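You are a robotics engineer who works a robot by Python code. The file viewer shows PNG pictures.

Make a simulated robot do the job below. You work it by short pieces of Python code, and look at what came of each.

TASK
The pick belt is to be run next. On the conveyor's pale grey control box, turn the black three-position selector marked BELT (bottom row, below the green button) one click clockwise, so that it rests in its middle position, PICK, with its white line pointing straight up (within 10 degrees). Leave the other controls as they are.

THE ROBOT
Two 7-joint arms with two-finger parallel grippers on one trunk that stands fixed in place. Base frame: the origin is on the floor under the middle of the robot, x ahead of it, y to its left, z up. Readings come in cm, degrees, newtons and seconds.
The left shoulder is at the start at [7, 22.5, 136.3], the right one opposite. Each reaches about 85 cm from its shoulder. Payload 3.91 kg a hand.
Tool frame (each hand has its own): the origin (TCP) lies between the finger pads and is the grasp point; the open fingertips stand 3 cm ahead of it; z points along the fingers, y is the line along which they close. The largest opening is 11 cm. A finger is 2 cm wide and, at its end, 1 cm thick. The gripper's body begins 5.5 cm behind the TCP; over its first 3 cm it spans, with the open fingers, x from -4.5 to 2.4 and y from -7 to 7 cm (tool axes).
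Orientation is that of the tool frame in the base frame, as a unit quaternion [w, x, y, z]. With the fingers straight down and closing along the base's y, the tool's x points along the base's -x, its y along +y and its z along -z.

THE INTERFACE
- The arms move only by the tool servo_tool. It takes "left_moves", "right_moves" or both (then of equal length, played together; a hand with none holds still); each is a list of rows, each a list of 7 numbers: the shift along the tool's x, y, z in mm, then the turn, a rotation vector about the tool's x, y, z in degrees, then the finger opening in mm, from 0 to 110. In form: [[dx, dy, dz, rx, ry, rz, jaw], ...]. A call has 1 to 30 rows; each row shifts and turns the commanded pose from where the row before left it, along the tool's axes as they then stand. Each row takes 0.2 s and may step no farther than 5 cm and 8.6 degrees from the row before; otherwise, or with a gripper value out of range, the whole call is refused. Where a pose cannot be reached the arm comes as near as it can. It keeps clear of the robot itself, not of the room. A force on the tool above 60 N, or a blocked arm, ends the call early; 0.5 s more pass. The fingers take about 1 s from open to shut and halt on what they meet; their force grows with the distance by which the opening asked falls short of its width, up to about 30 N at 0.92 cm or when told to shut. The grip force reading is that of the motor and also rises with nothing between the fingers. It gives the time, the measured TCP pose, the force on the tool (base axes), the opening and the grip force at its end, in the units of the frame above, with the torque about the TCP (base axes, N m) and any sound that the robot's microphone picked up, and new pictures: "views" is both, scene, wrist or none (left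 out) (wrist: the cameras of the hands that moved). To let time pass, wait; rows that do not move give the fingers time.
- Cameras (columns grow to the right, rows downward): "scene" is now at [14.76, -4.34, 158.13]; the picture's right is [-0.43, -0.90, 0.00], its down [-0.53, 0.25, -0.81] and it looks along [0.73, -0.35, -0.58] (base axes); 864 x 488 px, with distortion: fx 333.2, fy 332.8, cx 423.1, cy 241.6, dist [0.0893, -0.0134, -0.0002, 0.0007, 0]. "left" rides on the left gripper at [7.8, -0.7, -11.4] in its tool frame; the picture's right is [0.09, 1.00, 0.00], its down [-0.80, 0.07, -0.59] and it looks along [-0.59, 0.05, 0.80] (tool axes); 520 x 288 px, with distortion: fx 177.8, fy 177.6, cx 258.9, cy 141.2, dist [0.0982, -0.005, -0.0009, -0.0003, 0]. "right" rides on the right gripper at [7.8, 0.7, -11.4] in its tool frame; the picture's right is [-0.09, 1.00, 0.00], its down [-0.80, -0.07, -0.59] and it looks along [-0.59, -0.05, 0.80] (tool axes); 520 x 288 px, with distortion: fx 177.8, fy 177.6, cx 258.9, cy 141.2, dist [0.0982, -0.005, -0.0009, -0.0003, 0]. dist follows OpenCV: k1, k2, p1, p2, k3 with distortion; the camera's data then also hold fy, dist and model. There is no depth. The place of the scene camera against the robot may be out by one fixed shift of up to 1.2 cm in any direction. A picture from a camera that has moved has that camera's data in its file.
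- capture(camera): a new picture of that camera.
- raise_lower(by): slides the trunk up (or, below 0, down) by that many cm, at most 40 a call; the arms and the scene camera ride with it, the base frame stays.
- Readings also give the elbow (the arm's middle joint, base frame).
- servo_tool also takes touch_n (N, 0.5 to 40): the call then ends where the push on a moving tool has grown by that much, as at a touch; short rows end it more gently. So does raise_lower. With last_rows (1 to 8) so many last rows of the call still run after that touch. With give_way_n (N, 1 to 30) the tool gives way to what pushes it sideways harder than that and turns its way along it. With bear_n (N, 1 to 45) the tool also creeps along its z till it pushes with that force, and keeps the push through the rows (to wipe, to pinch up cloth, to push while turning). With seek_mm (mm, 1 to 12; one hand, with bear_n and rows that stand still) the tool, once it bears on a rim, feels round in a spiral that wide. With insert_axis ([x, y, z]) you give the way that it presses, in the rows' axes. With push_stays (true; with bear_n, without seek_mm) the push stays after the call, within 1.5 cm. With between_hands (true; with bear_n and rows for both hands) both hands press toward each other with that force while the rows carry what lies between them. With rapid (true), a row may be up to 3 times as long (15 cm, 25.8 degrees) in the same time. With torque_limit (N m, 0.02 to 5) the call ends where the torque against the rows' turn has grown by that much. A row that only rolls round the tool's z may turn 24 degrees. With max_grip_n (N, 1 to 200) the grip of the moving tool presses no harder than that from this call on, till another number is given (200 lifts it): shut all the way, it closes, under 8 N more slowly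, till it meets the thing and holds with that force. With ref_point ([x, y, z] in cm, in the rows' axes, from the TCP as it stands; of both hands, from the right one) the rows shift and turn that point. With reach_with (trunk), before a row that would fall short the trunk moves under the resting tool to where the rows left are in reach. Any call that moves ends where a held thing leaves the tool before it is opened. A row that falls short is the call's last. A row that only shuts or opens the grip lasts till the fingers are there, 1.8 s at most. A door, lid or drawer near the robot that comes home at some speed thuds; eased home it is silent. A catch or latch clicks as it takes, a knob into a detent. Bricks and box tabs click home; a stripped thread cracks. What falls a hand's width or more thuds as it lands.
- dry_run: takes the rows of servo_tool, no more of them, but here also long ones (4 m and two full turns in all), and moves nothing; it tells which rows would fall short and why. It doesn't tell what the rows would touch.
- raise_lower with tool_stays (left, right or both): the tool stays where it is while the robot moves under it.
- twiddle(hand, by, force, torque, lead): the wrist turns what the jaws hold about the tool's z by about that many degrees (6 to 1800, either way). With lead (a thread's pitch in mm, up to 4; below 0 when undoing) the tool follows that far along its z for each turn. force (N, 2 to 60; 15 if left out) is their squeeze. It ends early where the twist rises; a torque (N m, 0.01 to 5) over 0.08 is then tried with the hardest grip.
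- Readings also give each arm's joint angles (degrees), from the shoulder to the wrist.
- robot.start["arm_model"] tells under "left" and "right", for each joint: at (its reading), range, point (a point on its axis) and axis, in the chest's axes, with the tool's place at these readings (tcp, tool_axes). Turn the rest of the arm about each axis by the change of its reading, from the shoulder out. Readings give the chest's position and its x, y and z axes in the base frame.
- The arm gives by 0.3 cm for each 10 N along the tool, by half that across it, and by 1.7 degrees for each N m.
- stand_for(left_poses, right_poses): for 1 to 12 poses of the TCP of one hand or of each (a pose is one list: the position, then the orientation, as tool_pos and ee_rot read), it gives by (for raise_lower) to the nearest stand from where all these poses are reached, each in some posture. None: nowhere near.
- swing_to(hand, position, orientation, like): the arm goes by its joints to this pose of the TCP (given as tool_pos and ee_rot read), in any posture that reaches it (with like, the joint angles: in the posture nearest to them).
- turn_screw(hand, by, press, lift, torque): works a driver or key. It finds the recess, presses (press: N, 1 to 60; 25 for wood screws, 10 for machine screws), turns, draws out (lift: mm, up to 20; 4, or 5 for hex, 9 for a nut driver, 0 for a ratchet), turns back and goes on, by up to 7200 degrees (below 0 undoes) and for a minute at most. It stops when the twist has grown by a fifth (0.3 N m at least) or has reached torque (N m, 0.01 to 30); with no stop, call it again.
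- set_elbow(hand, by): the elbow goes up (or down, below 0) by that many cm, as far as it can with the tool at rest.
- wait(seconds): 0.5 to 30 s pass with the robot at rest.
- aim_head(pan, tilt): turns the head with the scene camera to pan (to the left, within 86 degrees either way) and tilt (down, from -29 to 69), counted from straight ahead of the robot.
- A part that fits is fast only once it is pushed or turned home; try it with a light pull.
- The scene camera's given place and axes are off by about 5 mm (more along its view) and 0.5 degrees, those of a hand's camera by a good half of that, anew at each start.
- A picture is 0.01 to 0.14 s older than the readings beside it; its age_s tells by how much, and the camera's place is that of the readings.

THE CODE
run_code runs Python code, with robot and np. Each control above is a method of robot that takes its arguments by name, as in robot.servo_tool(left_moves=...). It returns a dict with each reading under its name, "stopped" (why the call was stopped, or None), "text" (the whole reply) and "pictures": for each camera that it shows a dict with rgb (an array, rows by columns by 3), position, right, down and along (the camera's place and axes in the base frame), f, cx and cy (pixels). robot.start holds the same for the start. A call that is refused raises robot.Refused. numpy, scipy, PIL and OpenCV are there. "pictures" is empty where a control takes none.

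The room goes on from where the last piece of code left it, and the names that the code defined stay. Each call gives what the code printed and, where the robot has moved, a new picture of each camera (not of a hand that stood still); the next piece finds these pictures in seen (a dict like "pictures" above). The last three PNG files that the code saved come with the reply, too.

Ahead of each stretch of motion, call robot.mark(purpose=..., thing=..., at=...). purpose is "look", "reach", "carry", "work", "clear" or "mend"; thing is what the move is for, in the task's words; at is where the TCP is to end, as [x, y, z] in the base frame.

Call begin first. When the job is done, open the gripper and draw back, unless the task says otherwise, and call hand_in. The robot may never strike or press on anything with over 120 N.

Request:
begin()

```text
The code runs in /workdir/runs/start0.
time: 0.0
left_tool_pos: [49.41, 12.98, 128.43]
left_ee_rot: [0.0, 0.0, 1.0, 0.001]
left_contact_force: [1.0, -1.4, 0.9]
left_torque: [0.01, 0.03, -0.02]
left_opening: 10.99
left_finger_force: 0.0
left_joint angles: [133.3, 25.7, -116.0, 93.0, -83.7, 37.8, 150.4]
left_elbow: [27.92, 33.89, 154.88]
right_tool_pos: [47.81, -18.65, 128.61]
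right_ee_rot: [0.0, 0.0, 1.0, 0.001]
right_contact_force: [0.5, 0.0, 0.2]
right_torque: [0.0, -0.02, -0.02]
right_opening: 11.01
right_finger_force: 0.2
right_joint angles: [138.3, 34.2, -120.6, 99.8, -83.8, 37.6, 146.9]
right_elbow: [25.01, -38.16, 154.76]
trunk travel left (down, up): [-85.8, 8.2]
chest position: [0.64, 0.03, 136.36]
chest axes: [[1.0, 0.0, -0.0042], [0.0, 1.0, 0.0003], [0.0042, -0.0003, 1.0]]
head pan, tilt: [-25.3, 35.5]
at 0 s; pictures: scene, right, left
```

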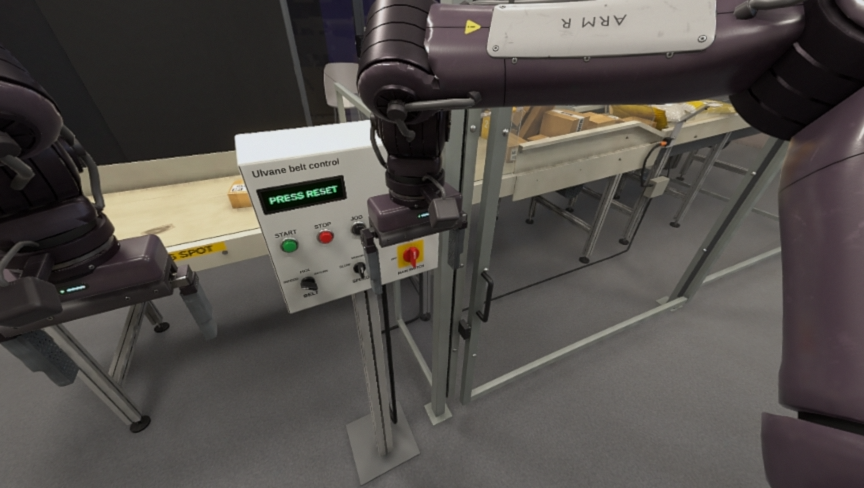

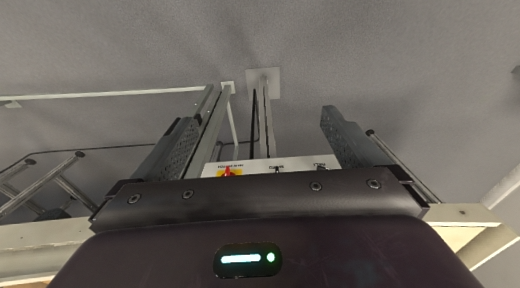

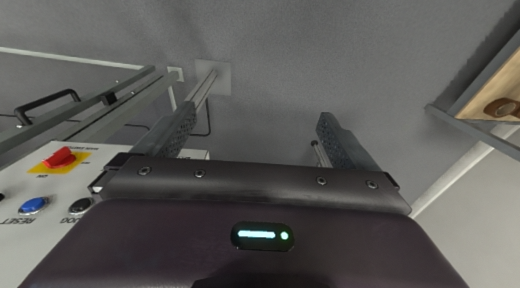

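```python
from PIL import Image
import cv2
s=robot.start
print(s.keys())
for k,p in s['pictures'].items():
    print(k,{a:(b if a!='rgb' else b.shape) for a,b in p.items()})
print(s['arm_model'])
def crop(p,box,sc,name):
    im=Image.fromarray(p['rgb']).crop(box)
    im=im.resize((im.width*sc,im.height*sc),Image.BICUBIC); im.save(name)
P0=s['pictures']
crop(P0['scene'],(220,110,460,330),5,'a.png')
crop(P0['right'],(180,130,360,200),7,'b.png')
crop(P0['left'],(0,110,240,288),5,'c.png')
```

```text
dict_keys(['stopped', 'text', 'time', 'left_tool_pos', 'left_ee_rot', 'left_contact_force', 'left_torque', 'left_opening', 'left_finger_force', 'left_joint angles', 'left_elbow', 'right_tool_pos', 'right_ee_rot', 'right_contact_force', 'right_torque', 'right_opening', 'right_finger_force', 'right_joint angles', 'right_elbow', 'trunk travel left (down, up)', 'chest position', 'chest axes', 'head pan, tilt', 'pictures', 'arm_model'])
scene {'position': array([ 14.76,  -4.34, 158.13]), 'right': array([-0.428 , -0.9038,  0.0016]), 'down': array([-0.5277,  0.2485, -0.8123]), 'along': array([ 0.7337, -0.3485, -0.5832]), 'f': 333.2, 'cx': 423.1, 'cy': 241.6, 'fy': 332.8, 'dist': array([ 0.0893, -0.0134, -0.0002,  0.0007,  0.    ]), 'model': 'radial', 'age_s': 0.033, 'rgb': (488, 864, 3)}
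right {'position': array([ 40.15, -17.97, 139.93]), 'right': array([8.810e-02, 9.962e-01, 8.000e-04]), 'down': array([ 0.8011, -0.0712,  0.5943]), 'along': array([ 0.5921, -0.0517, -0.8042]), 'f': 177.8, 'cx': 258.9, 'cy': 141.2, 'fy': 177.6, 'dist': array([ 0.0982, -0.005 , -0.0009, -0.0003,  0.    ]), 'model': 'radial', 'age_s': 0.024, 'rgb': (288, 520, 3)}
left {'position': array([ 41.71,  12.5 , 139.67]), 'right': array([-8.550e-02,  9.963e-01,  7.000e-04]), 'down': array([0.8014, 0.0684, 0.5941]), 'along': array([ 0.5919,  0.0514, -0.8043]), 'f': 177.8, 'cx': 258.9, 'cy': 141.2, 'fy': 177.6, 'dist': array([ 0.0982, -0.005 , -0.0009, -0.0003,  0.    ]), 'model': 'radial', 'age_s': 0.033, 'rgb': (288, 520, 3)}
{'left': {'at': [133.33, 25.71, -116.02, 93.04, -83.75, 37.75, 150.4], 'range': [[-66.0, 170.0], [-23.0, 147.0], [-147.0, 147.0], [2.0, 144.0], [-84.0, 84.0], [-115.0, 115.0], [-172.0, 172.0]], 'point': [[6.42, 15.54, 0.04], [6.42, 22.54, 0.04], [12.3, 26.45, 5.63], [27.17, 33.94, 18.57], [44.2, 11.02, 17.48], [48.24, 13.29, 11.58], [48.28, 13.29, 6.08]], 'axis': [[0.0, -1.0, 0.0003], [-0.6893, 0.0002, 0.7244], [-0.6527, -0.434, -0.621], [0.4816, 0.3951, -0.7823], [-0.6828, -0.3905, -0.6175], [-0.4937, 0.8696, -0.004], [-0.0077, 0.0002, 1.0]], 'slides': [False, False, False, False, False, False, False], 'tcp': [48.38, 13.28, -7.42], 'tool_axes': [[-1.0, 0.0002, -0.0077], [0.0002, 1.0, -0.0002], [0.0077, -0.0002, -1.0]]}, 'right': {'at': [138.33, 34.24, -120.58, 99.8, -83.79, 37.62, 146.9], 'range': [[-66.0, 170.0], [-23.0, 147.0], [-147.0, 147.0], [2.0, 144.0], [-84.0, 84.0], [-115.0, 115.0], [-172.0, 172.0]], 'point': [[6.42, -15.46, 0.05], [6.42, -22.46, 0.05], [11.34, -27.52, 5.63], [24.23, -37.91, 18.71], [42.61, -16.06, 17.67], [46.5, -18.55, 11.76], [46.54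, -18.54, 6.26]], 'axis': [[0.0, -1.0, 0.0003], [0.7498, -0.0002, -0.6616], [0.547, -0.5625, 0.62], [-0.4562, 0.4207, 0.7841], [0.6585, -0.4331, 0.6155], [0.5458, 0.8379, 0.0058], [0.0085, 0.0013, -1.0]], 'slides': [False, False, False, False, False, False, False], 'tcp': [46.66, -18.53, -7.24], 'tool_axes': [[-1.0, -0.0004, -0.0085], [-0.0004, 1.0, 0.0013], [0.0085, 0.0013, -1.0]]}}
at 0 s; pictures: a.png, b.png, c.png
```

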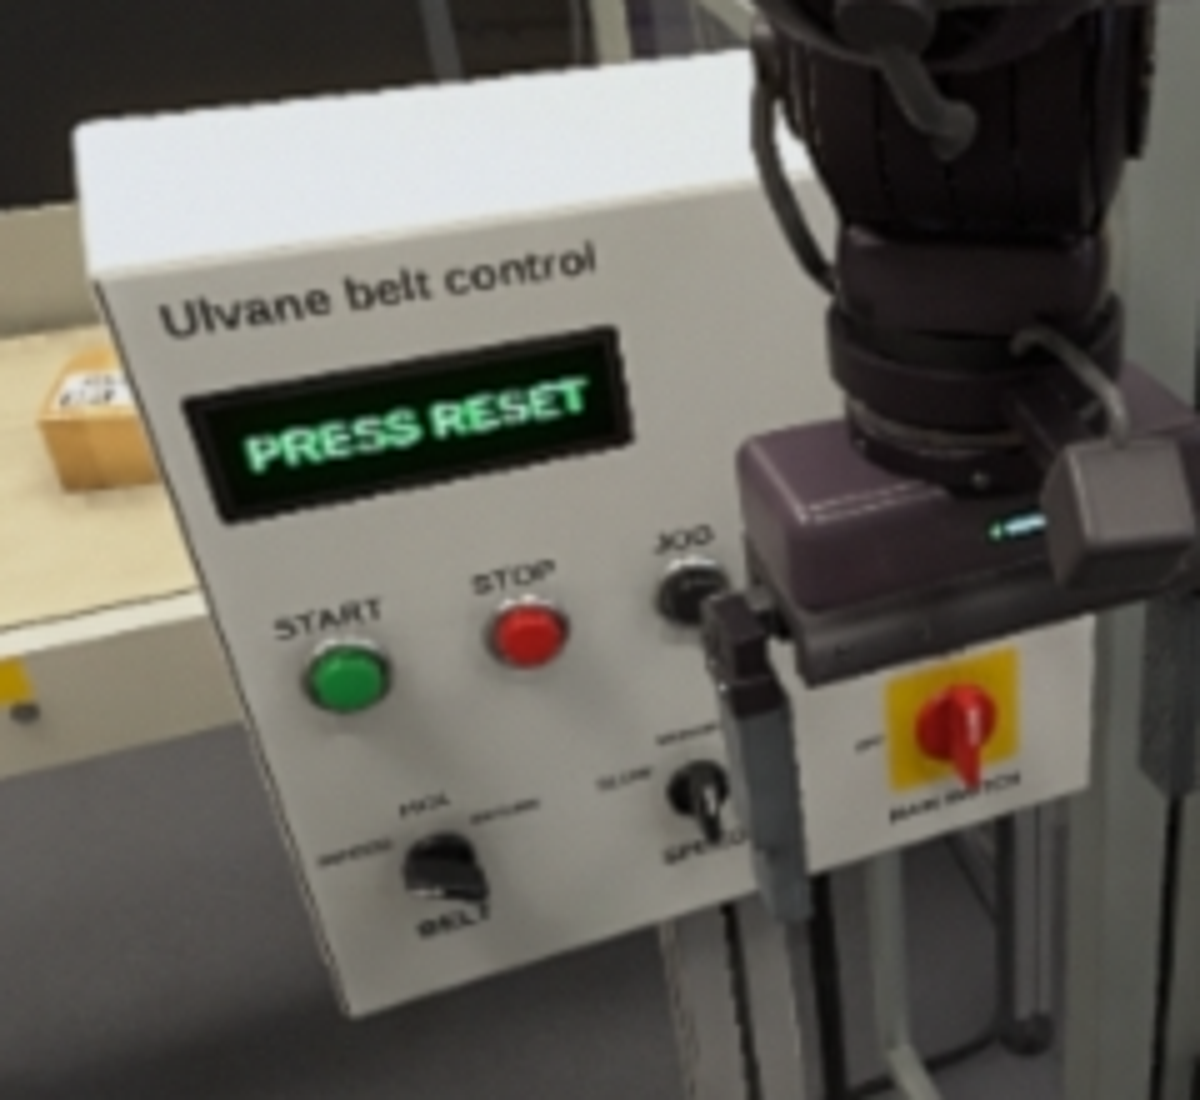

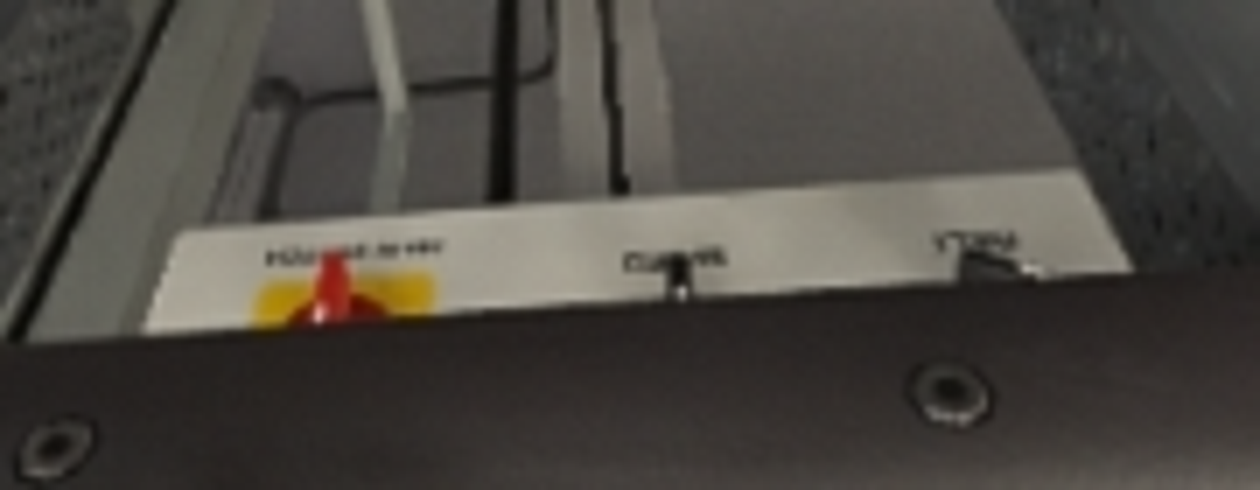

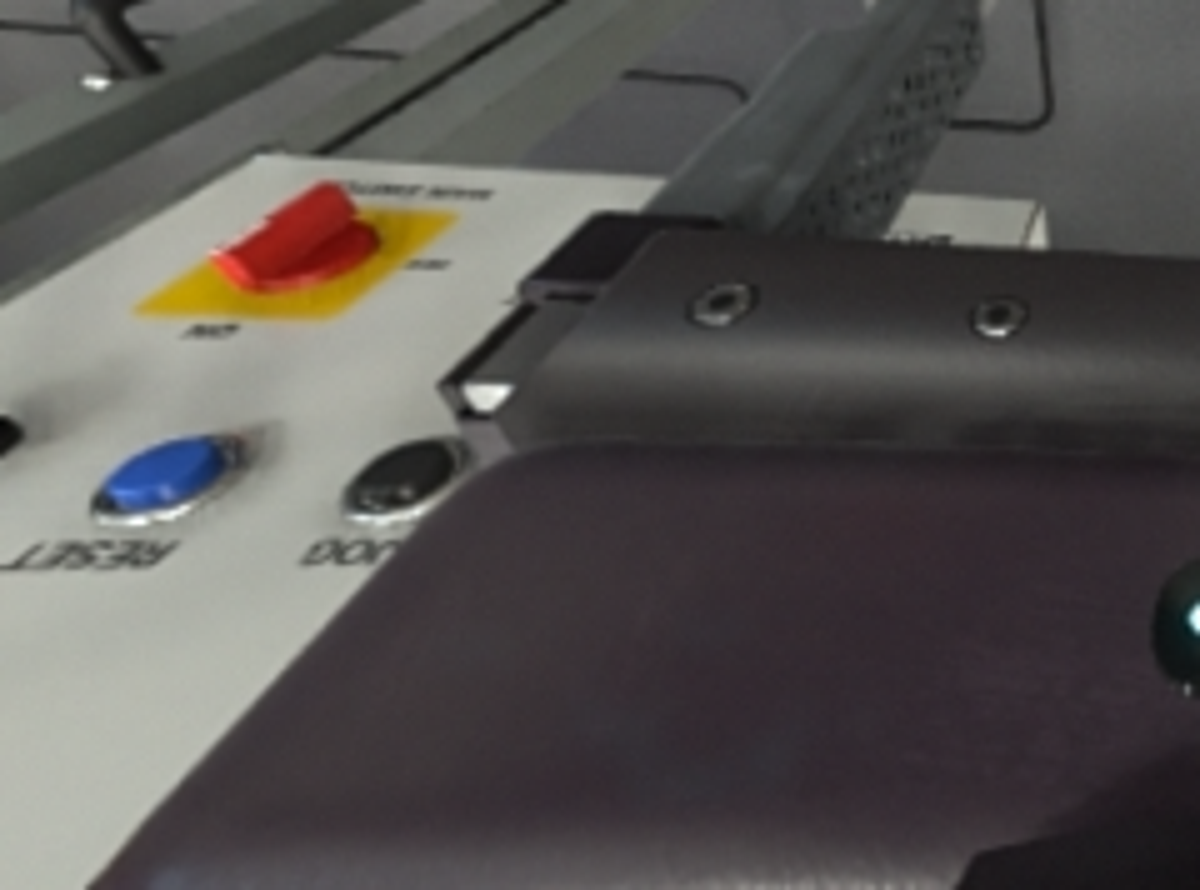

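```python
def ray(p,u,v):
    K=np.array([[p['f'],0,p['cx']],[0,p.get('fy',p['f']),p['cy']],[0,0,1.]])
    x,y=cv2.undistortPointsIter(np.array([[[u,v]]],float),K,np.array(p['dist'],float),None,None,(3,100,1e-9))[0,0]
    d=x*np.array(p['right'])+y*np.array(p['down'])+np.array(p['along'])
    return np.array(p['position'],float),d/np.linalg.norm(d)
def proj(p,X):
    X=np.atleast_2d(X)-p['position']
    c=np.stack([X@p['right'],X@p['down'],X@p['along']],1)
    K=np.array([[p['f'],0,p['cx']],[0,p.get('fy',p['f']),p['cy']],[0,0,1.]])
    return cv2.projectPoints(c,np.zeros(3),np.zeros(3),K,np.array(p['dist'],float))[0][:,0]
def tri(rs):
    A=sum(np.eye(3)-np.outer(d,d) for o,d in rs); b=sum((np.eye(3)-np.outer(d,d))@o for o,d in rs)
    X=np.linalg.solve(A,b)
    return X,[round(float(np.linalg.norm(np.cross(X-o,d))),2) for o,d in rs]
S=lambda u,v: ray(P0['scene'],220+u/5-.5,110+v/5-.5)
R_=lambda u,v: ray(P0['right'],180+u/7-.5,130+v/7-.5)
L_=lambda u,v: ray(P0['left'],u/5-.5,110+v/5-.5)
np.set_printoptions(precision=2,suppress=True)
print('BL',tri([S(352,1017),R_(1078,170),L_(1035,200)]))
print('BR',tri([S(1089,787),R_(180,230),L_(258,155)]))
print('JOG',tri([S(692,597),L_(402,475)]))
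print('Y bl',tri([S(892,792),R_(435,272),L_(460,213)]))
print('Y br',tri([S(1017,755),R_(260,285)]))
print('Y tl',tri([S(886,682),L_(328,320)]))
print('Y tr',tri([S(1017,648),L_(135,312)]))
print('BELT txt',tri([S(455,922),R_(975,242)]))
print('JOG txt',tri([S(684,541),L_(352,553)]))
print('knob tail',tri([S(485,895),R_(962,255)]))
```

```text
BL (array([ 75.35,   0.34, 100.24]), [0.13, 0.32, 0.36])
BR (array([ 75.9 , -37.56,  99.69]), [0.12, 0.33, 0.37])
JOG (array([ 74.78, -17.39, 118.28]), [0.19, 0.19])
Y bl (array([ 75.54, -26.08, 103.69]), [0.16, 0.33, 0.4])
Y br (array([ 77.23, -33.85, 102.38]), [0.11, 0.11])
Y tl (array([ 75.66, -26.27, 110.36]), [0.19, 0.19])
Y tr (array([ 76.03, -33.43, 109.93]), [0.22, 0.22])
BELT txt (array([ 75.08,  -4.89, 104.5 ]), [0.2, 0.2])
JOG txt (array([ 75.86, -17.61, 120.51]), [0.14, 0.14])
knob tail (array([ 72.91,  -6.31, 107.37]), [0.14, 0.14])
at 0 s; pictures: none, as the robot has not moved
```

```python
def hit(r,x=75.5):
    o,d=r; return o+d*(x-o[0])/d[0]
for n,uv in dict(TL=(103,280),BL=(352,1017),BR=(1089,787),TR=(800,180),green=(347,676),stop=(527,630),belt=(440,866),speed=(698,790),d1=(182,400),d2=(617,324),d3=(636,441),d4=(226,525)).items():
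    print(n,hit(S(*uv)))
def rect(p,x,yr,zr,res,name=None):
    ys=np.arange(yr[0],yr[1],-res); zs=np.arange(zr[0],zr[1],-res)
    Y,Z=np.meshgrid(ys,zs)
    X=np.stack([np.full(Y.size,x),Y.ravel(),Z.ravel()],1)
    uv=proj(p,X).reshape(*Y.shape,2).astype(np.float32)
    im=cv2.remap(p['rgb'],uv[...,0],uv[...,1],cv2.INTER_CUBIC)
    if name: Image.fromarray(im).save(name)
    return im
rect(P0['scene'],75.5,(5,-42),(140,95),0.05,'a.png')
crop(P0['scene'],(275,255,385,310),12,'b.png')
```

```text
TL [ 75.5    0.13 135.44]
BL [ 75.5    0.22 100.14]
BR [ 75.5  -37.45 100.14]
TR [ 75.5  -23.87 135.47]
green [ 75.5   -3.45 118.18]
stop [ 75.5  -10.53 118.35]
belt [ 75.5   -4.93 107.3 ]
speed [ 75.5  -16.59 107.44]
d1 [ 75.5   -0.94 130.89]
d2 [ 75.5  -16.11 131.  ]
d3 [ 75.5  -16.15 125.95]
d4 [ 75.5   -1.01 125.82]
at 0 s; pictures: a.png, b.png
```

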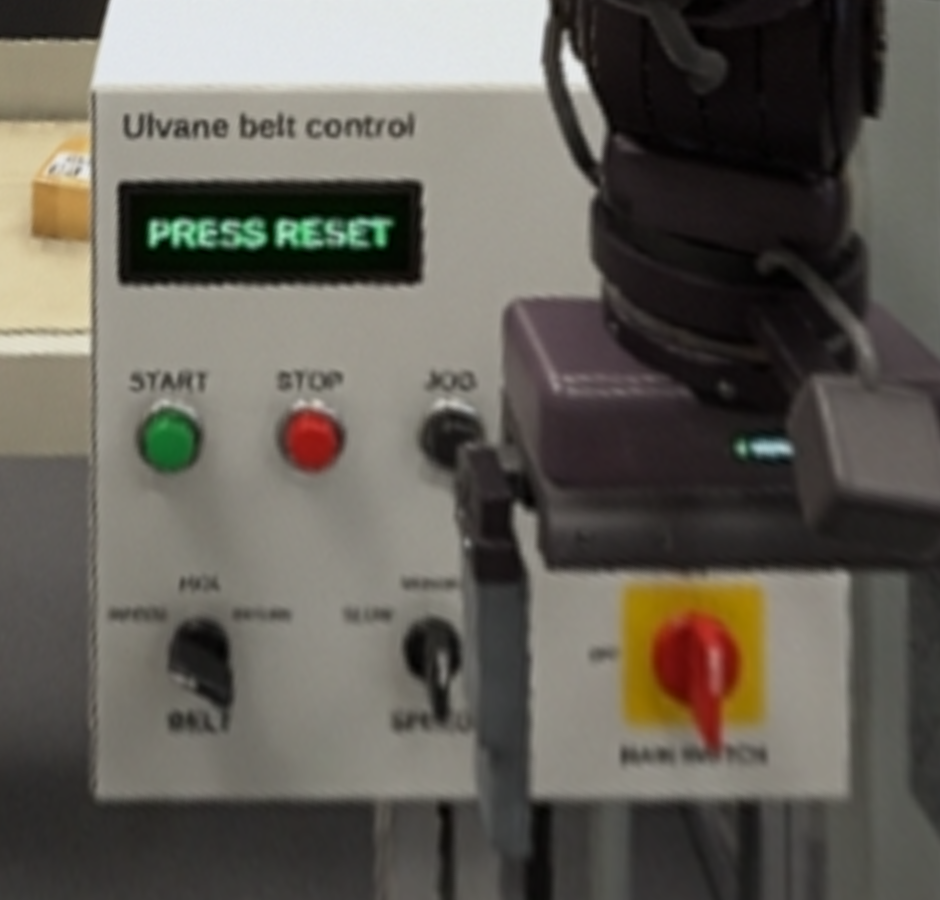

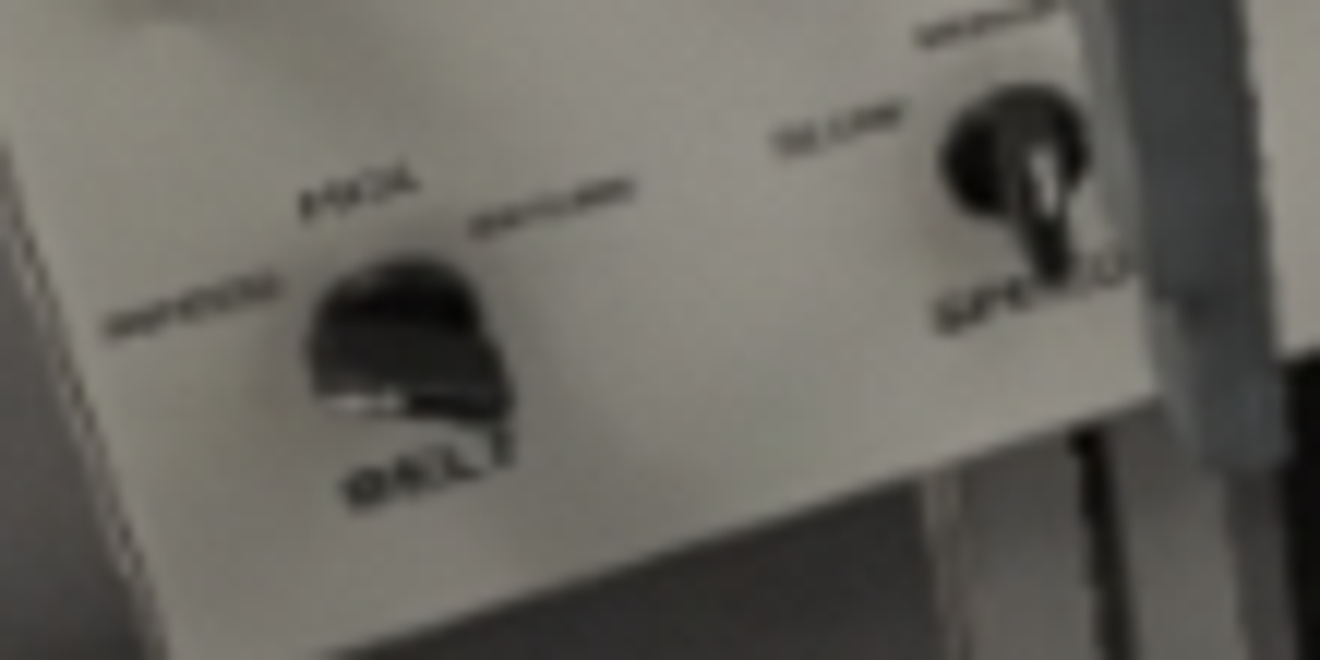

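```python
from scipy.spatial.transform import Rotation as Rot, Slerp
def q2R(q): return Rot.from_quat([q[1],q[2],q[3],q[0]])
def R2q(R):
    q=R.as_quat(); return [q[3],q[0],q[1],q[2]]
Rf=Rot.from_matrix(np.array([[0,0,-1],[0,1,0],[1,0,0]],float).T)
def Rroll(a): return Rf*Rot.from_rotvec([0,0,np.radians(a)])
def rows_from(p0,R0,poses):
    rows=[];p=np.array(p0,float);R=R0
    for (p1,R1,j) in poses:
        d=R.inv().apply(np.array(p1)-p)*10
        r=np.degrees((R.inv()*R1).as_rotvec())
        rows.append([*map(float,d),*map(float,r),float(j)]);p=np.array(p1,float);R=R1
    return rows
def lin(p0,R0,p1,R1,j0,j1,n,ease=False):
    sl=Slerp([0,1],Rot.concatenate([R0,R1]))
    t=np.arange(1,n+1)/n
    if ease:
        w=np.minimum(1,np.minimum(np.arange(1,n+1),np.arange(n,0,-1))/3); t=np.clip(np.cumsum(w)/w.sum(),0,1)
    return [(np.array(p0)*(1-a)+np.array(p1)*a,sl(a),j0+(j1-j0)*a) for a in t]
pre=np.array([64,-5,107.6]); g=np.array([71.7,-5,107.6])
for h in ['left','right']:
    p0=s[h+'_tool_pos'];R0=q2R(s[h+'_ee_rot'])
    for a0 in (-60,120):
        poses=lin(p0,R0,pre,Rroll(a0),110,35,20)+lin(pre,Rroll(a0),g,Rroll(a0),35,35,3)+lin(g,Rroll(a0),g,Rroll(a0+60),35,35,6)
        r=robot.dry_run(**{h+'_moves':rows_from(p0,R0,poses)})
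        print(h,a0,r['text'])
        print(robot.stand_for(**{h+'_poses':[[*pre,*R2q(Rroll(a0))],[*g,*R2q(Rroll(a0))],[*g,*R2q(Rroll(a0+60))]]})['text'])
```

```text
left -60 every row is in reach
by: -30.0
left 120 left hand would fall short: row 13, 14, 15, 16, 17, 18, 19, 20, 21, 22, 23, 24, 25, 26, 27, 28, 29 (row 13: the arm would meet the robot's body; short by 0.6 cm and 3.0 degrees; another posture of the arm reaches the last pose; with reach_with the robot looks for a place from which the rows are in reach)
by: -30.0
right -60 every row is in reach
by: -10.0
right 120 right hand would fall short: row 29 (row 29: the arm would meet the robot's body; short by 0.0 cm and 9.0 degrees; another posture of the arm reaches the last pose; with reach_with the robot looks for a place from which the rows are in reach)
by: -10.0
at 0 s; pictures: scene
```

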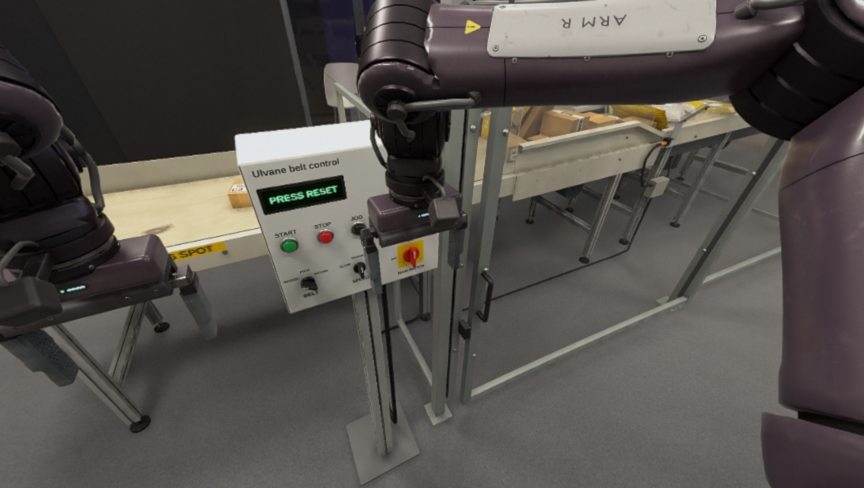

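```python
pre=np.array([66,-5,107.6])
p0=s['right_tool_pos'];R0=q2R(s['right_ee_rot'])
rows=rows_from(p0,R0,lin(p0,R0,pre,Rroll(-60),110,36,17,True))
print(np.max(np.linalg.norm(np.array(rows)[:,3:6],axis=1)))
print(robot.dry_run(right_moves=rows)['text'])
robot.mark(purpose='reach',thing='BELT selector',at=list(map(float,pre)))
r1=robot.servo_tool(right_moves=rows,views='both')
print(r1['text'])
P1={k:robot.capture(camera=k)['pictures'][k] for k in ('right','scene')}
crop(P1['right'],(130,30,390,230),5,'a.png')
```

```text
6.968586303847766
every row is in reach
time: 7.0
left_tool_pos: [49.41, 13.41, 128.5]
left_ee_rot: [-0.001, 0.0, 1.0, 0.001]
left_contact_force: [-0.2, -0.1, 0.5]
left_torque: [0.02, 0.03, 0.03]
left_opening: 10.99
left_finger_force: 0.0
left_joint angles: [133.4, 25.7, -116.0, 93.1, -83.8, 37.8, 150.4]
left_elbow: [27.92, 33.89, 154.88]
right_tool_pos: [65.93, -4.78, 107.53]
right_ee_rot: [0.611, -0.355, 0.613, -0.353]
right_contact_force: [-0.2, 0.4, -0.9]
right_torque: [0.02, 0.04, -0.02]
right_opening: 3.5
right_finger_force: 0.0
right_joint angles: [56.5, 19.9, -105.2, 75.9, 62.3, -46.7, -6.2]
right_elbow: [30.56, -30.91, 120.17]
right joints allow a turn about the tool's z of: [230.0, -230.0]
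trunk travel left (down, up): [-85.8, 8.2]
chest position: [0.59, 0.04, 136.24]
chest axes: [[1.0, 0.0, -0.0046], [0.0, 1.0, -0.0003], [0.0046, 0.0003, 1.0]]
head pan, tilt: [-25.3, 35.5]
at 7 s; pictures: scene, right, a.png
```

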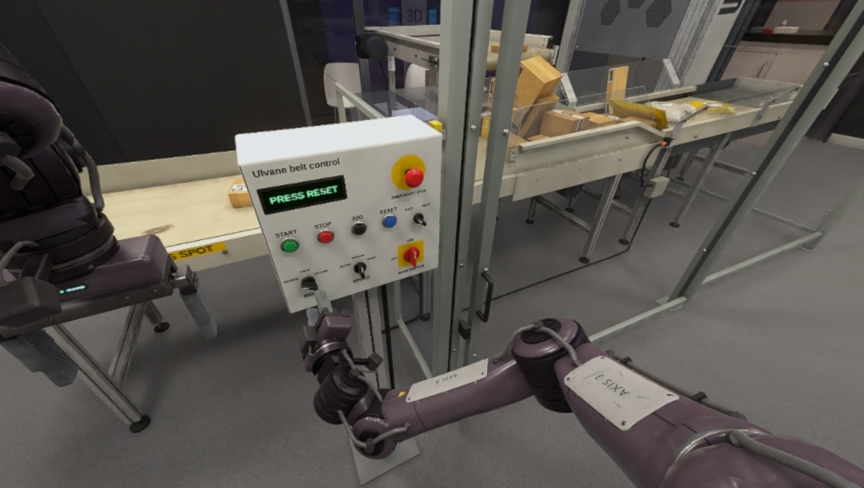

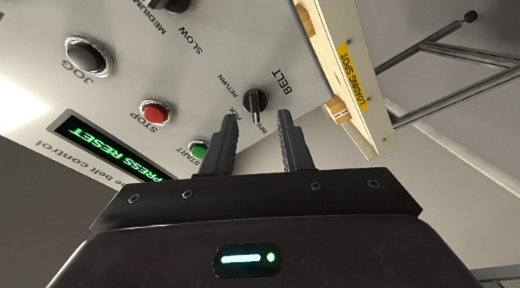

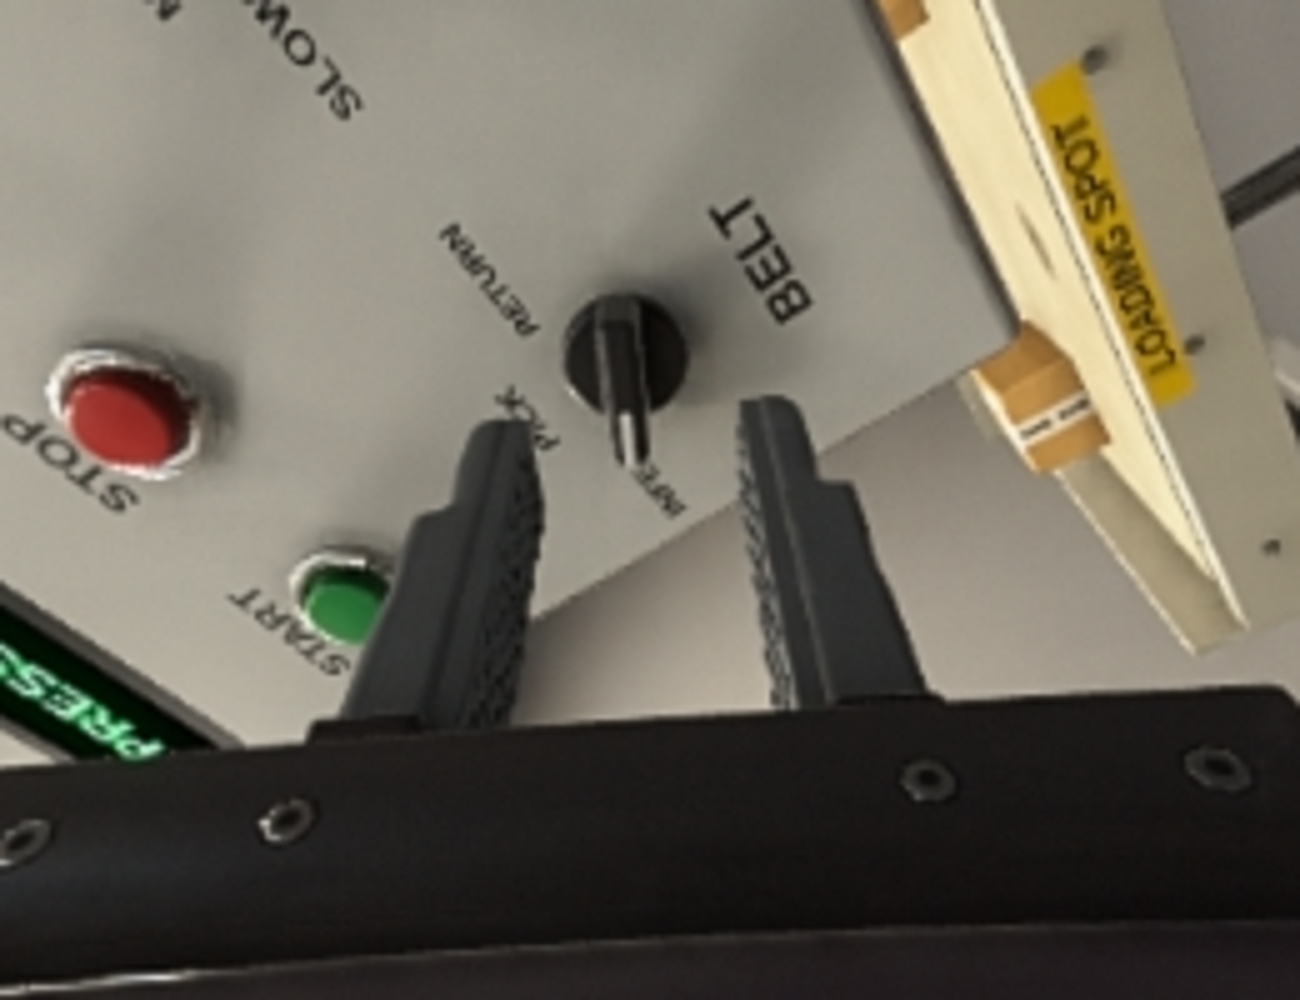

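```python
print({a:b for a,b in P1['right'].items() if a!='rgb'})
A=rect(P1['right'],75.5,(3,-22),(125,98),0.04)
B=rect(P1['scene'],75.5,(3,-22),(125,98),0.04)
Image.fromarray(np.hstack([A,B])).save('a.png')
ims=[robot.capture(camera='right')['pictures']['right']['rgb'].astype(float) for i in range(4)]
W=dict(P1['right']); W['rgb']=(255*(np.mean(ims,0)/255)**0.6).astype(np.uint8)
crop(W,(215,70,305,145),14,'b.png')
```

```text
{'position': array([ 54.68, -11.26, 102.92]), 'right': array([-0.  ,  0.57, -0.82]), 'down': array([-0.59,  0.66,  0.46]), 'along': array([0.81, 0.49, 0.34]), 'f': 177.8, 'cx': 258.9, 'cy': 141.2, 'fy': 177.6, 'dist': array([ 0.1 , -0.01, -0.  , -0.  ,  0.  ]), 'model': 'radial', 'age_s': 0.044}
at 7 s; pictures: a.png, b.png
```

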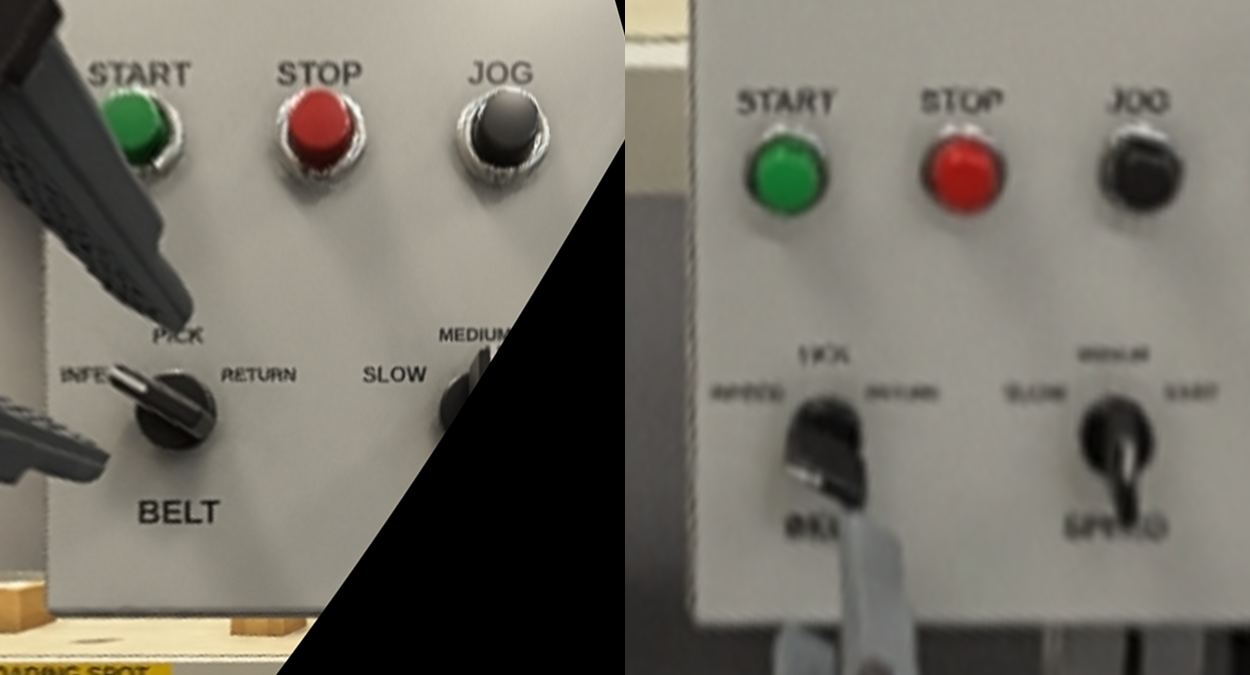

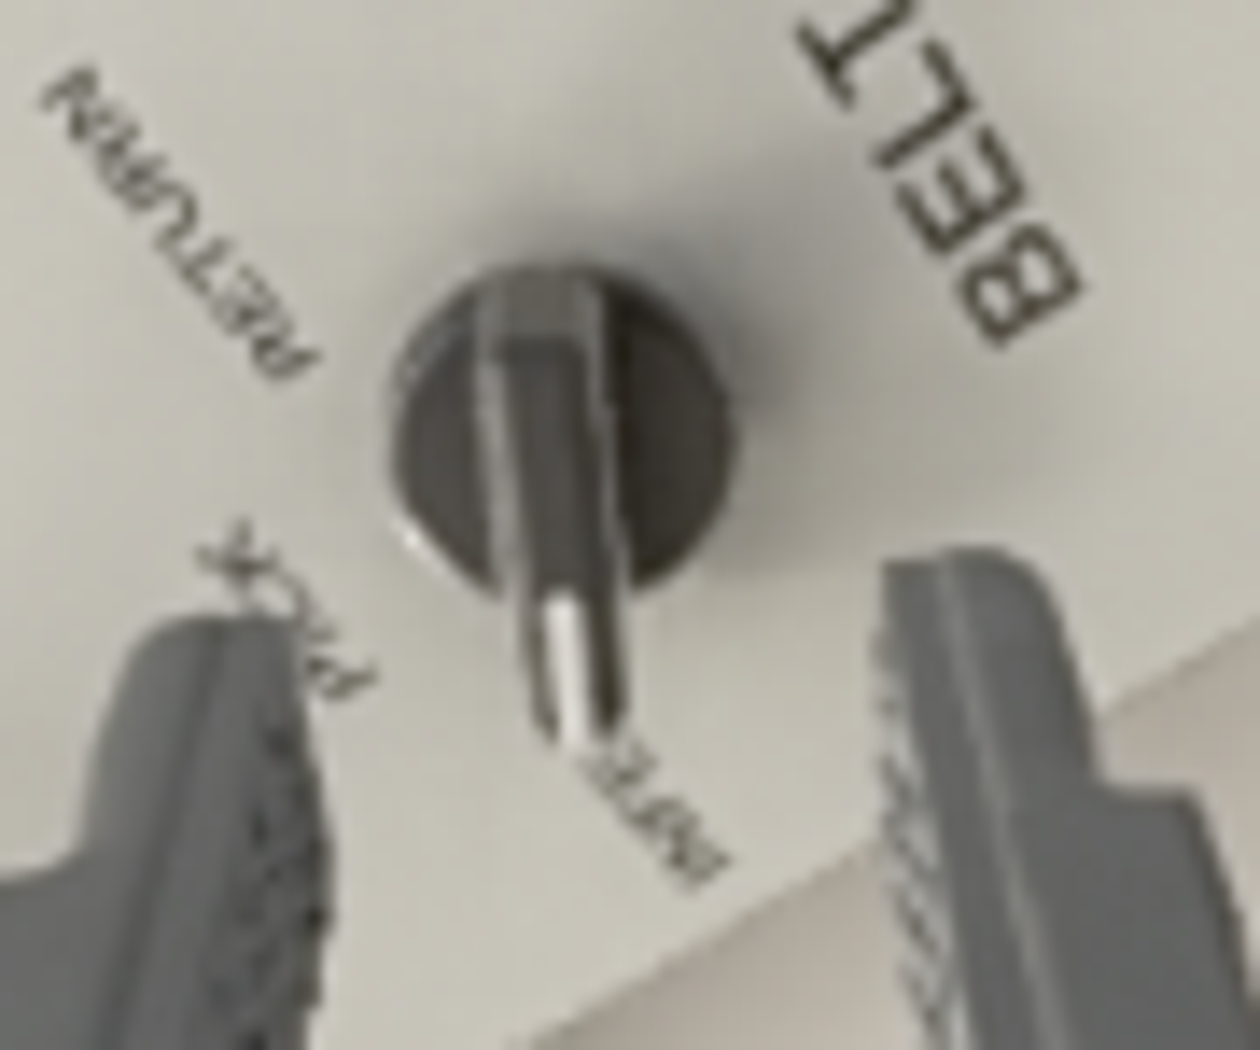

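```python
from scipy.optimize import least_squares
pt=np.array(r1['right_tool_pos']);Rt=q2R(r1['right_ee_rot'])
Wc=lambda u,v:(215+u/14-.5,70+v/14-.5)
for uv in [(295,620),(885,562)]:
    o,d=ray(W,*Wc(*uv)); o=Rt.inv().apply(o-pt); d=Rt.inv().apply(d)
    print('tip',o,o+d*(3-o[2])/d[2])
def rp(p,u,v): return proj(p,[75.5,3-u*.04,125-v*.04])[0]
obs=[]
for n,a,b in [('START',(140,73),(786,101)),('STOP',(319,73),(962,101)),('JOG',(500,73),(1138,101)),('PICK',(178,335),(824,354)),('RETURN',(259,375),(902,393)),('SLOW',(394,374),(1035,393))]:
    obs+= [(n,'right',P1['right'],rp(P1['right'],*a)),(n,'scene',P1['scene'],rp(P1['scene'],b[0]-625,b[1]))]
Su=lambda u,v:(220+u/5-.5,110+v/5-.5); Ru=lambda u,v:(180+u/7-.5,130+v/7-.5); Lu=lambda u,v:(u/5-.5,110+v/5-.5)
obs+=[('BELT','right',P1['right'],rp(P1['right'],178,512)),('BELT','scene',P0['scene'],Su(455,922)),('BELT','right',P0['right'],Ru(975,242)),
('BL','right',P1['right'],rp(P1['right'],50,610)),('BL','scene',P0['scene'],Su(352,1017)),('BL','right',P0['right'],Ru(1078,170)),('BL','left',P0['left'],Lu(1035,200)),
('BR','scene',P0['scene'],Su(1089,787)),('BR','right',P0['right'],Ru(180,230)),('BR','left',P0['left'],Lu(258,155)),
('JOG','left',P0['left'],Lu(352,553)),
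('Y','scene',P0['scene'],Su(892,792)),('Y','right',P0['right'],Ru(435,272)),('Y','left',P0['left'],Lu(460,213))]
names=sorted({o[0] for o in obs}); cams=['scene','right','left']
def corr(p,e):
    M=np.array([p['right'],p['down'],p['along']]).T
    M2=M@Rot.from_rotvec(np.radians(e[3:])).as_matrix()
    q=dict(p); q['position']=p['position']+M@e[:3]; q['right'],q['down'],q['along']=M2.T
    return q
def unpack(x):
    E={c:x[6*i:6*i+6] for i,c in enumerate(cams)}
    x0,sl,tx=x[18:21]
    X={n:np.array([x0+sl*(x[21+2*i]+5),x[21+2*i],x[22+2*i]]) for i,n in enumerate(names)}
    return E,x0,sl,tx,X
def res(x):
    E,x0,sl,tx,X=unpack(x); r=[]
    for n,c,p,uv in obs: r+=list((proj(corr(p,E[c]),X[n])[0]-uv)/0.5)
    for sg,uv in [(-1,(295,620)),(1,(885,562))]:
        r+=list((proj(corr(W,E['right']),pt+Rt.apply([tx,sg*1.77,3]))[0]-Wc(*uv))/0.7)
    r.append((tx-0.8)/0.25)
    r+=list(E['scene']/[.6,.6,.7,.4,.4,.4])+list(E['right']/.2)+list(E['left']/[.3,.3,.3,.2,.2,.2])
    return np.array(r)
xi=np.r_[np.zeros(18),75,0,.8,np.concatenate([hit(ray(*[(o[2],*o[3]) for o in obs if o[0]==n][0]))[1:] for n in names])]
sol=least_squares(res,xi); E,x0,sl,tx,X=unpack(sol.x)
print(sol.cost,E,x0,np.degrees(sl),tx); print(X)
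print(np.sqrt(np.diag(np.linalg.inv(sol.jac.T@sol.jac)))[18:25])
Wq=corr(W,E['right']); Sq=corr(P0['scene'],E['scene'])
Sc=lambda u,v:(275+u/12-.5,255+v/12-.5)
print('line in',tri([ray(Wq,*Wc(562,597)),ray(Sq,*Sc(402,403))]))
print('line out',tri([ray(Wq,*Wc(574,748)),ray(Sq,*Sc(325,398))]))
print('tail',tri([ray(Wq,*Wc(535,340)),ray(Sq,*Sc(508,412))]))
for dx in (0,0.3,0.5):
    pts=np.array([hit(ray(Wq,*Wc(*uv)),x0-dx)[1:] for uv in [(390,440),(405,360),(460,287),(560,260),(660,295),(720,365),(738,440),(715,520),(650,585),(480,592),(410,520)]])
    f=least_squares(lambda c:np.linalg.norm(pts-c[:2],axis=1)-c[2],[-4.5,108,1.5]); print(dx,f.x,f.fun)
```

```text
tip [  7.93   0.81 -11.24] [ 0.67 -1.92  3.  ]
tip [  7.93   0.81 -11.24] [0.74 1.83 3.  ]
7.121307174916905 {'scene': array([-0.45,  0.07,  0.05, -0.05,  0.06, -0.14]), 'right': array([-0.03, -0.28,  0.01,  0.16,  0.17,  0.03]), 'left': array([-0.01,  0.15, -0.23, -0.04, -0.12, -0.04])} 74.97197863560622 -0.04758751138541908 1.0580051367877286
{'BELT': array([ 74.97,  -4.59, 104.27]), 'BL': array([ 74.97,   0.4 , 100.49]), 'BR': array([ 75.  , -36.79, 100.53]), 'JOG': array([ 74.98, -16.98, 121.2 ]), 'PICK': array([ 74.97,  -4.59, 111.11]), 'RETURN': array([ 74.97,  -7.7 , 109.57]), 'SLOW': array([ 74.98, -12.92, 109.62]), 'START': array([ 74.97,  -3.1 , 121.17]), 'STOP': array([ 74.98, -10.02, 121.18]), 'Y': array([ 74.99, -25.72, 104.16])}
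[0.12 0.01 0.11 0.11 0.07 0.13 0.07]
line in (array([ 72.47,  -4.36, 108.23]), [0.04, 0.04])
line out (array([ 72.4 ,  -3.21, 108.91]), [0.01, 0.01])
tail (array([ 72.62,  -6.05, 107.22]), [0.01, 0.01])
0 [ -4.49 108.15   1.53] [-0.06 -0.04  0.05  0.04 -0.   -0.02 -0.02 -0.02  0.01  0.06 -0.01]
0.3 [ -4.59 108.07   1.5 ] [-0.06 -0.04  0.05  0.04 -0.   -0.02 -0.02 -0.02  0.01  0.06 -0.01]
0.5 [ -4.66 108.01   1.49] [-0.06 -0.03  0.05  0.04 -0.   -0.02 -0.02 -0.02  0.01  0.06 -0.01]
at 7 s; pictures: none, as the robot has not moved
```

```python
g=np.array([71.1,-4.6,108.05])
robot.mark(purpose='reach',thing='BELT selector',at=list(map(float,g)))
rows=rows_from(pt,Rt,lin(pt,Rt,g,Rroll(-60),36,24,6,True))
r2=robot.servo_tool(right_moves=rows,touch_n=6,views='both')
print(r2['text'])
def wrist():
    ps=[robot.capture(camera='right')['pictures']['right'] for i in range(4)]
    w=dict(ps[-1]); w['rgb']=(255*(np.mean([p['rgb'] for p in ps],0)/255)**0.6).astype(np.uint8); return w
W2=wrist(); crop(W2,(215,85,305,160),14,'a.png')
S2=robot.capture(camera='scene')['pictures']['scene']; crop(S2,(275,255,365,325),12,'b.png')
for X_ in ([72.47,-4.36,108.23],[72.4,-3.21,108.91],[72.62,-6.05,107.22]):
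    print((proj(corr(W2,E['right']),X_)[0]+.5-[215,85])*14)
```

```text
time: 9.9
left_tool_pos: [49.39, 13.4, 128.51]
left_ee_rot: [-0.001, 0.0, 1.0, 0.001]
left_contact_force: [-0.1, -0.3, 0.2]
left_torque: [-0.01, 0.01, -0.01]
left_opening: 10.99
left_finger_force: 0.0
left_joint angles: [133.4, 25.8, -116.0, 93.2, -83.8, 37.8, 150.4]
left_elbow: [27.92, 33.97, 154.55]
right_tool_pos: [71.03, -4.89, 108.05]
right_ee_rot: [0.613, -0.354, 0.611, -0.355]
right_contact_force: [0.6, 0.0, -0.1]
right_torque: [-0.01, -0.01, 0.01]
right_opening: 2.41
right_finger_force: 0.1
right_joint angles: [57.3, 16.9, -99.7, 66.3, 51.6, -42.5, 0.8]
right_elbow: [31.72, -29.32, 120.17]
right joints allow a turn about the tool's z of: [230.0, -250.0]
trunk travel left (down, up): [-85.8, 8.2]
chest position: [0.6, 0.04, 136.24]
chest axes: [[1.0, 0.0, -0.0046], [0.0, 1.0, -0.0002], [0.0046, 0.0002, 1.0]]
head pan, tilt: [-25.3, 35.5]
[651.17 717.41]
[665.15 895.16]
[629.5  416.89]
at 10 s; pictures: scene, right, a.png, b.png
```

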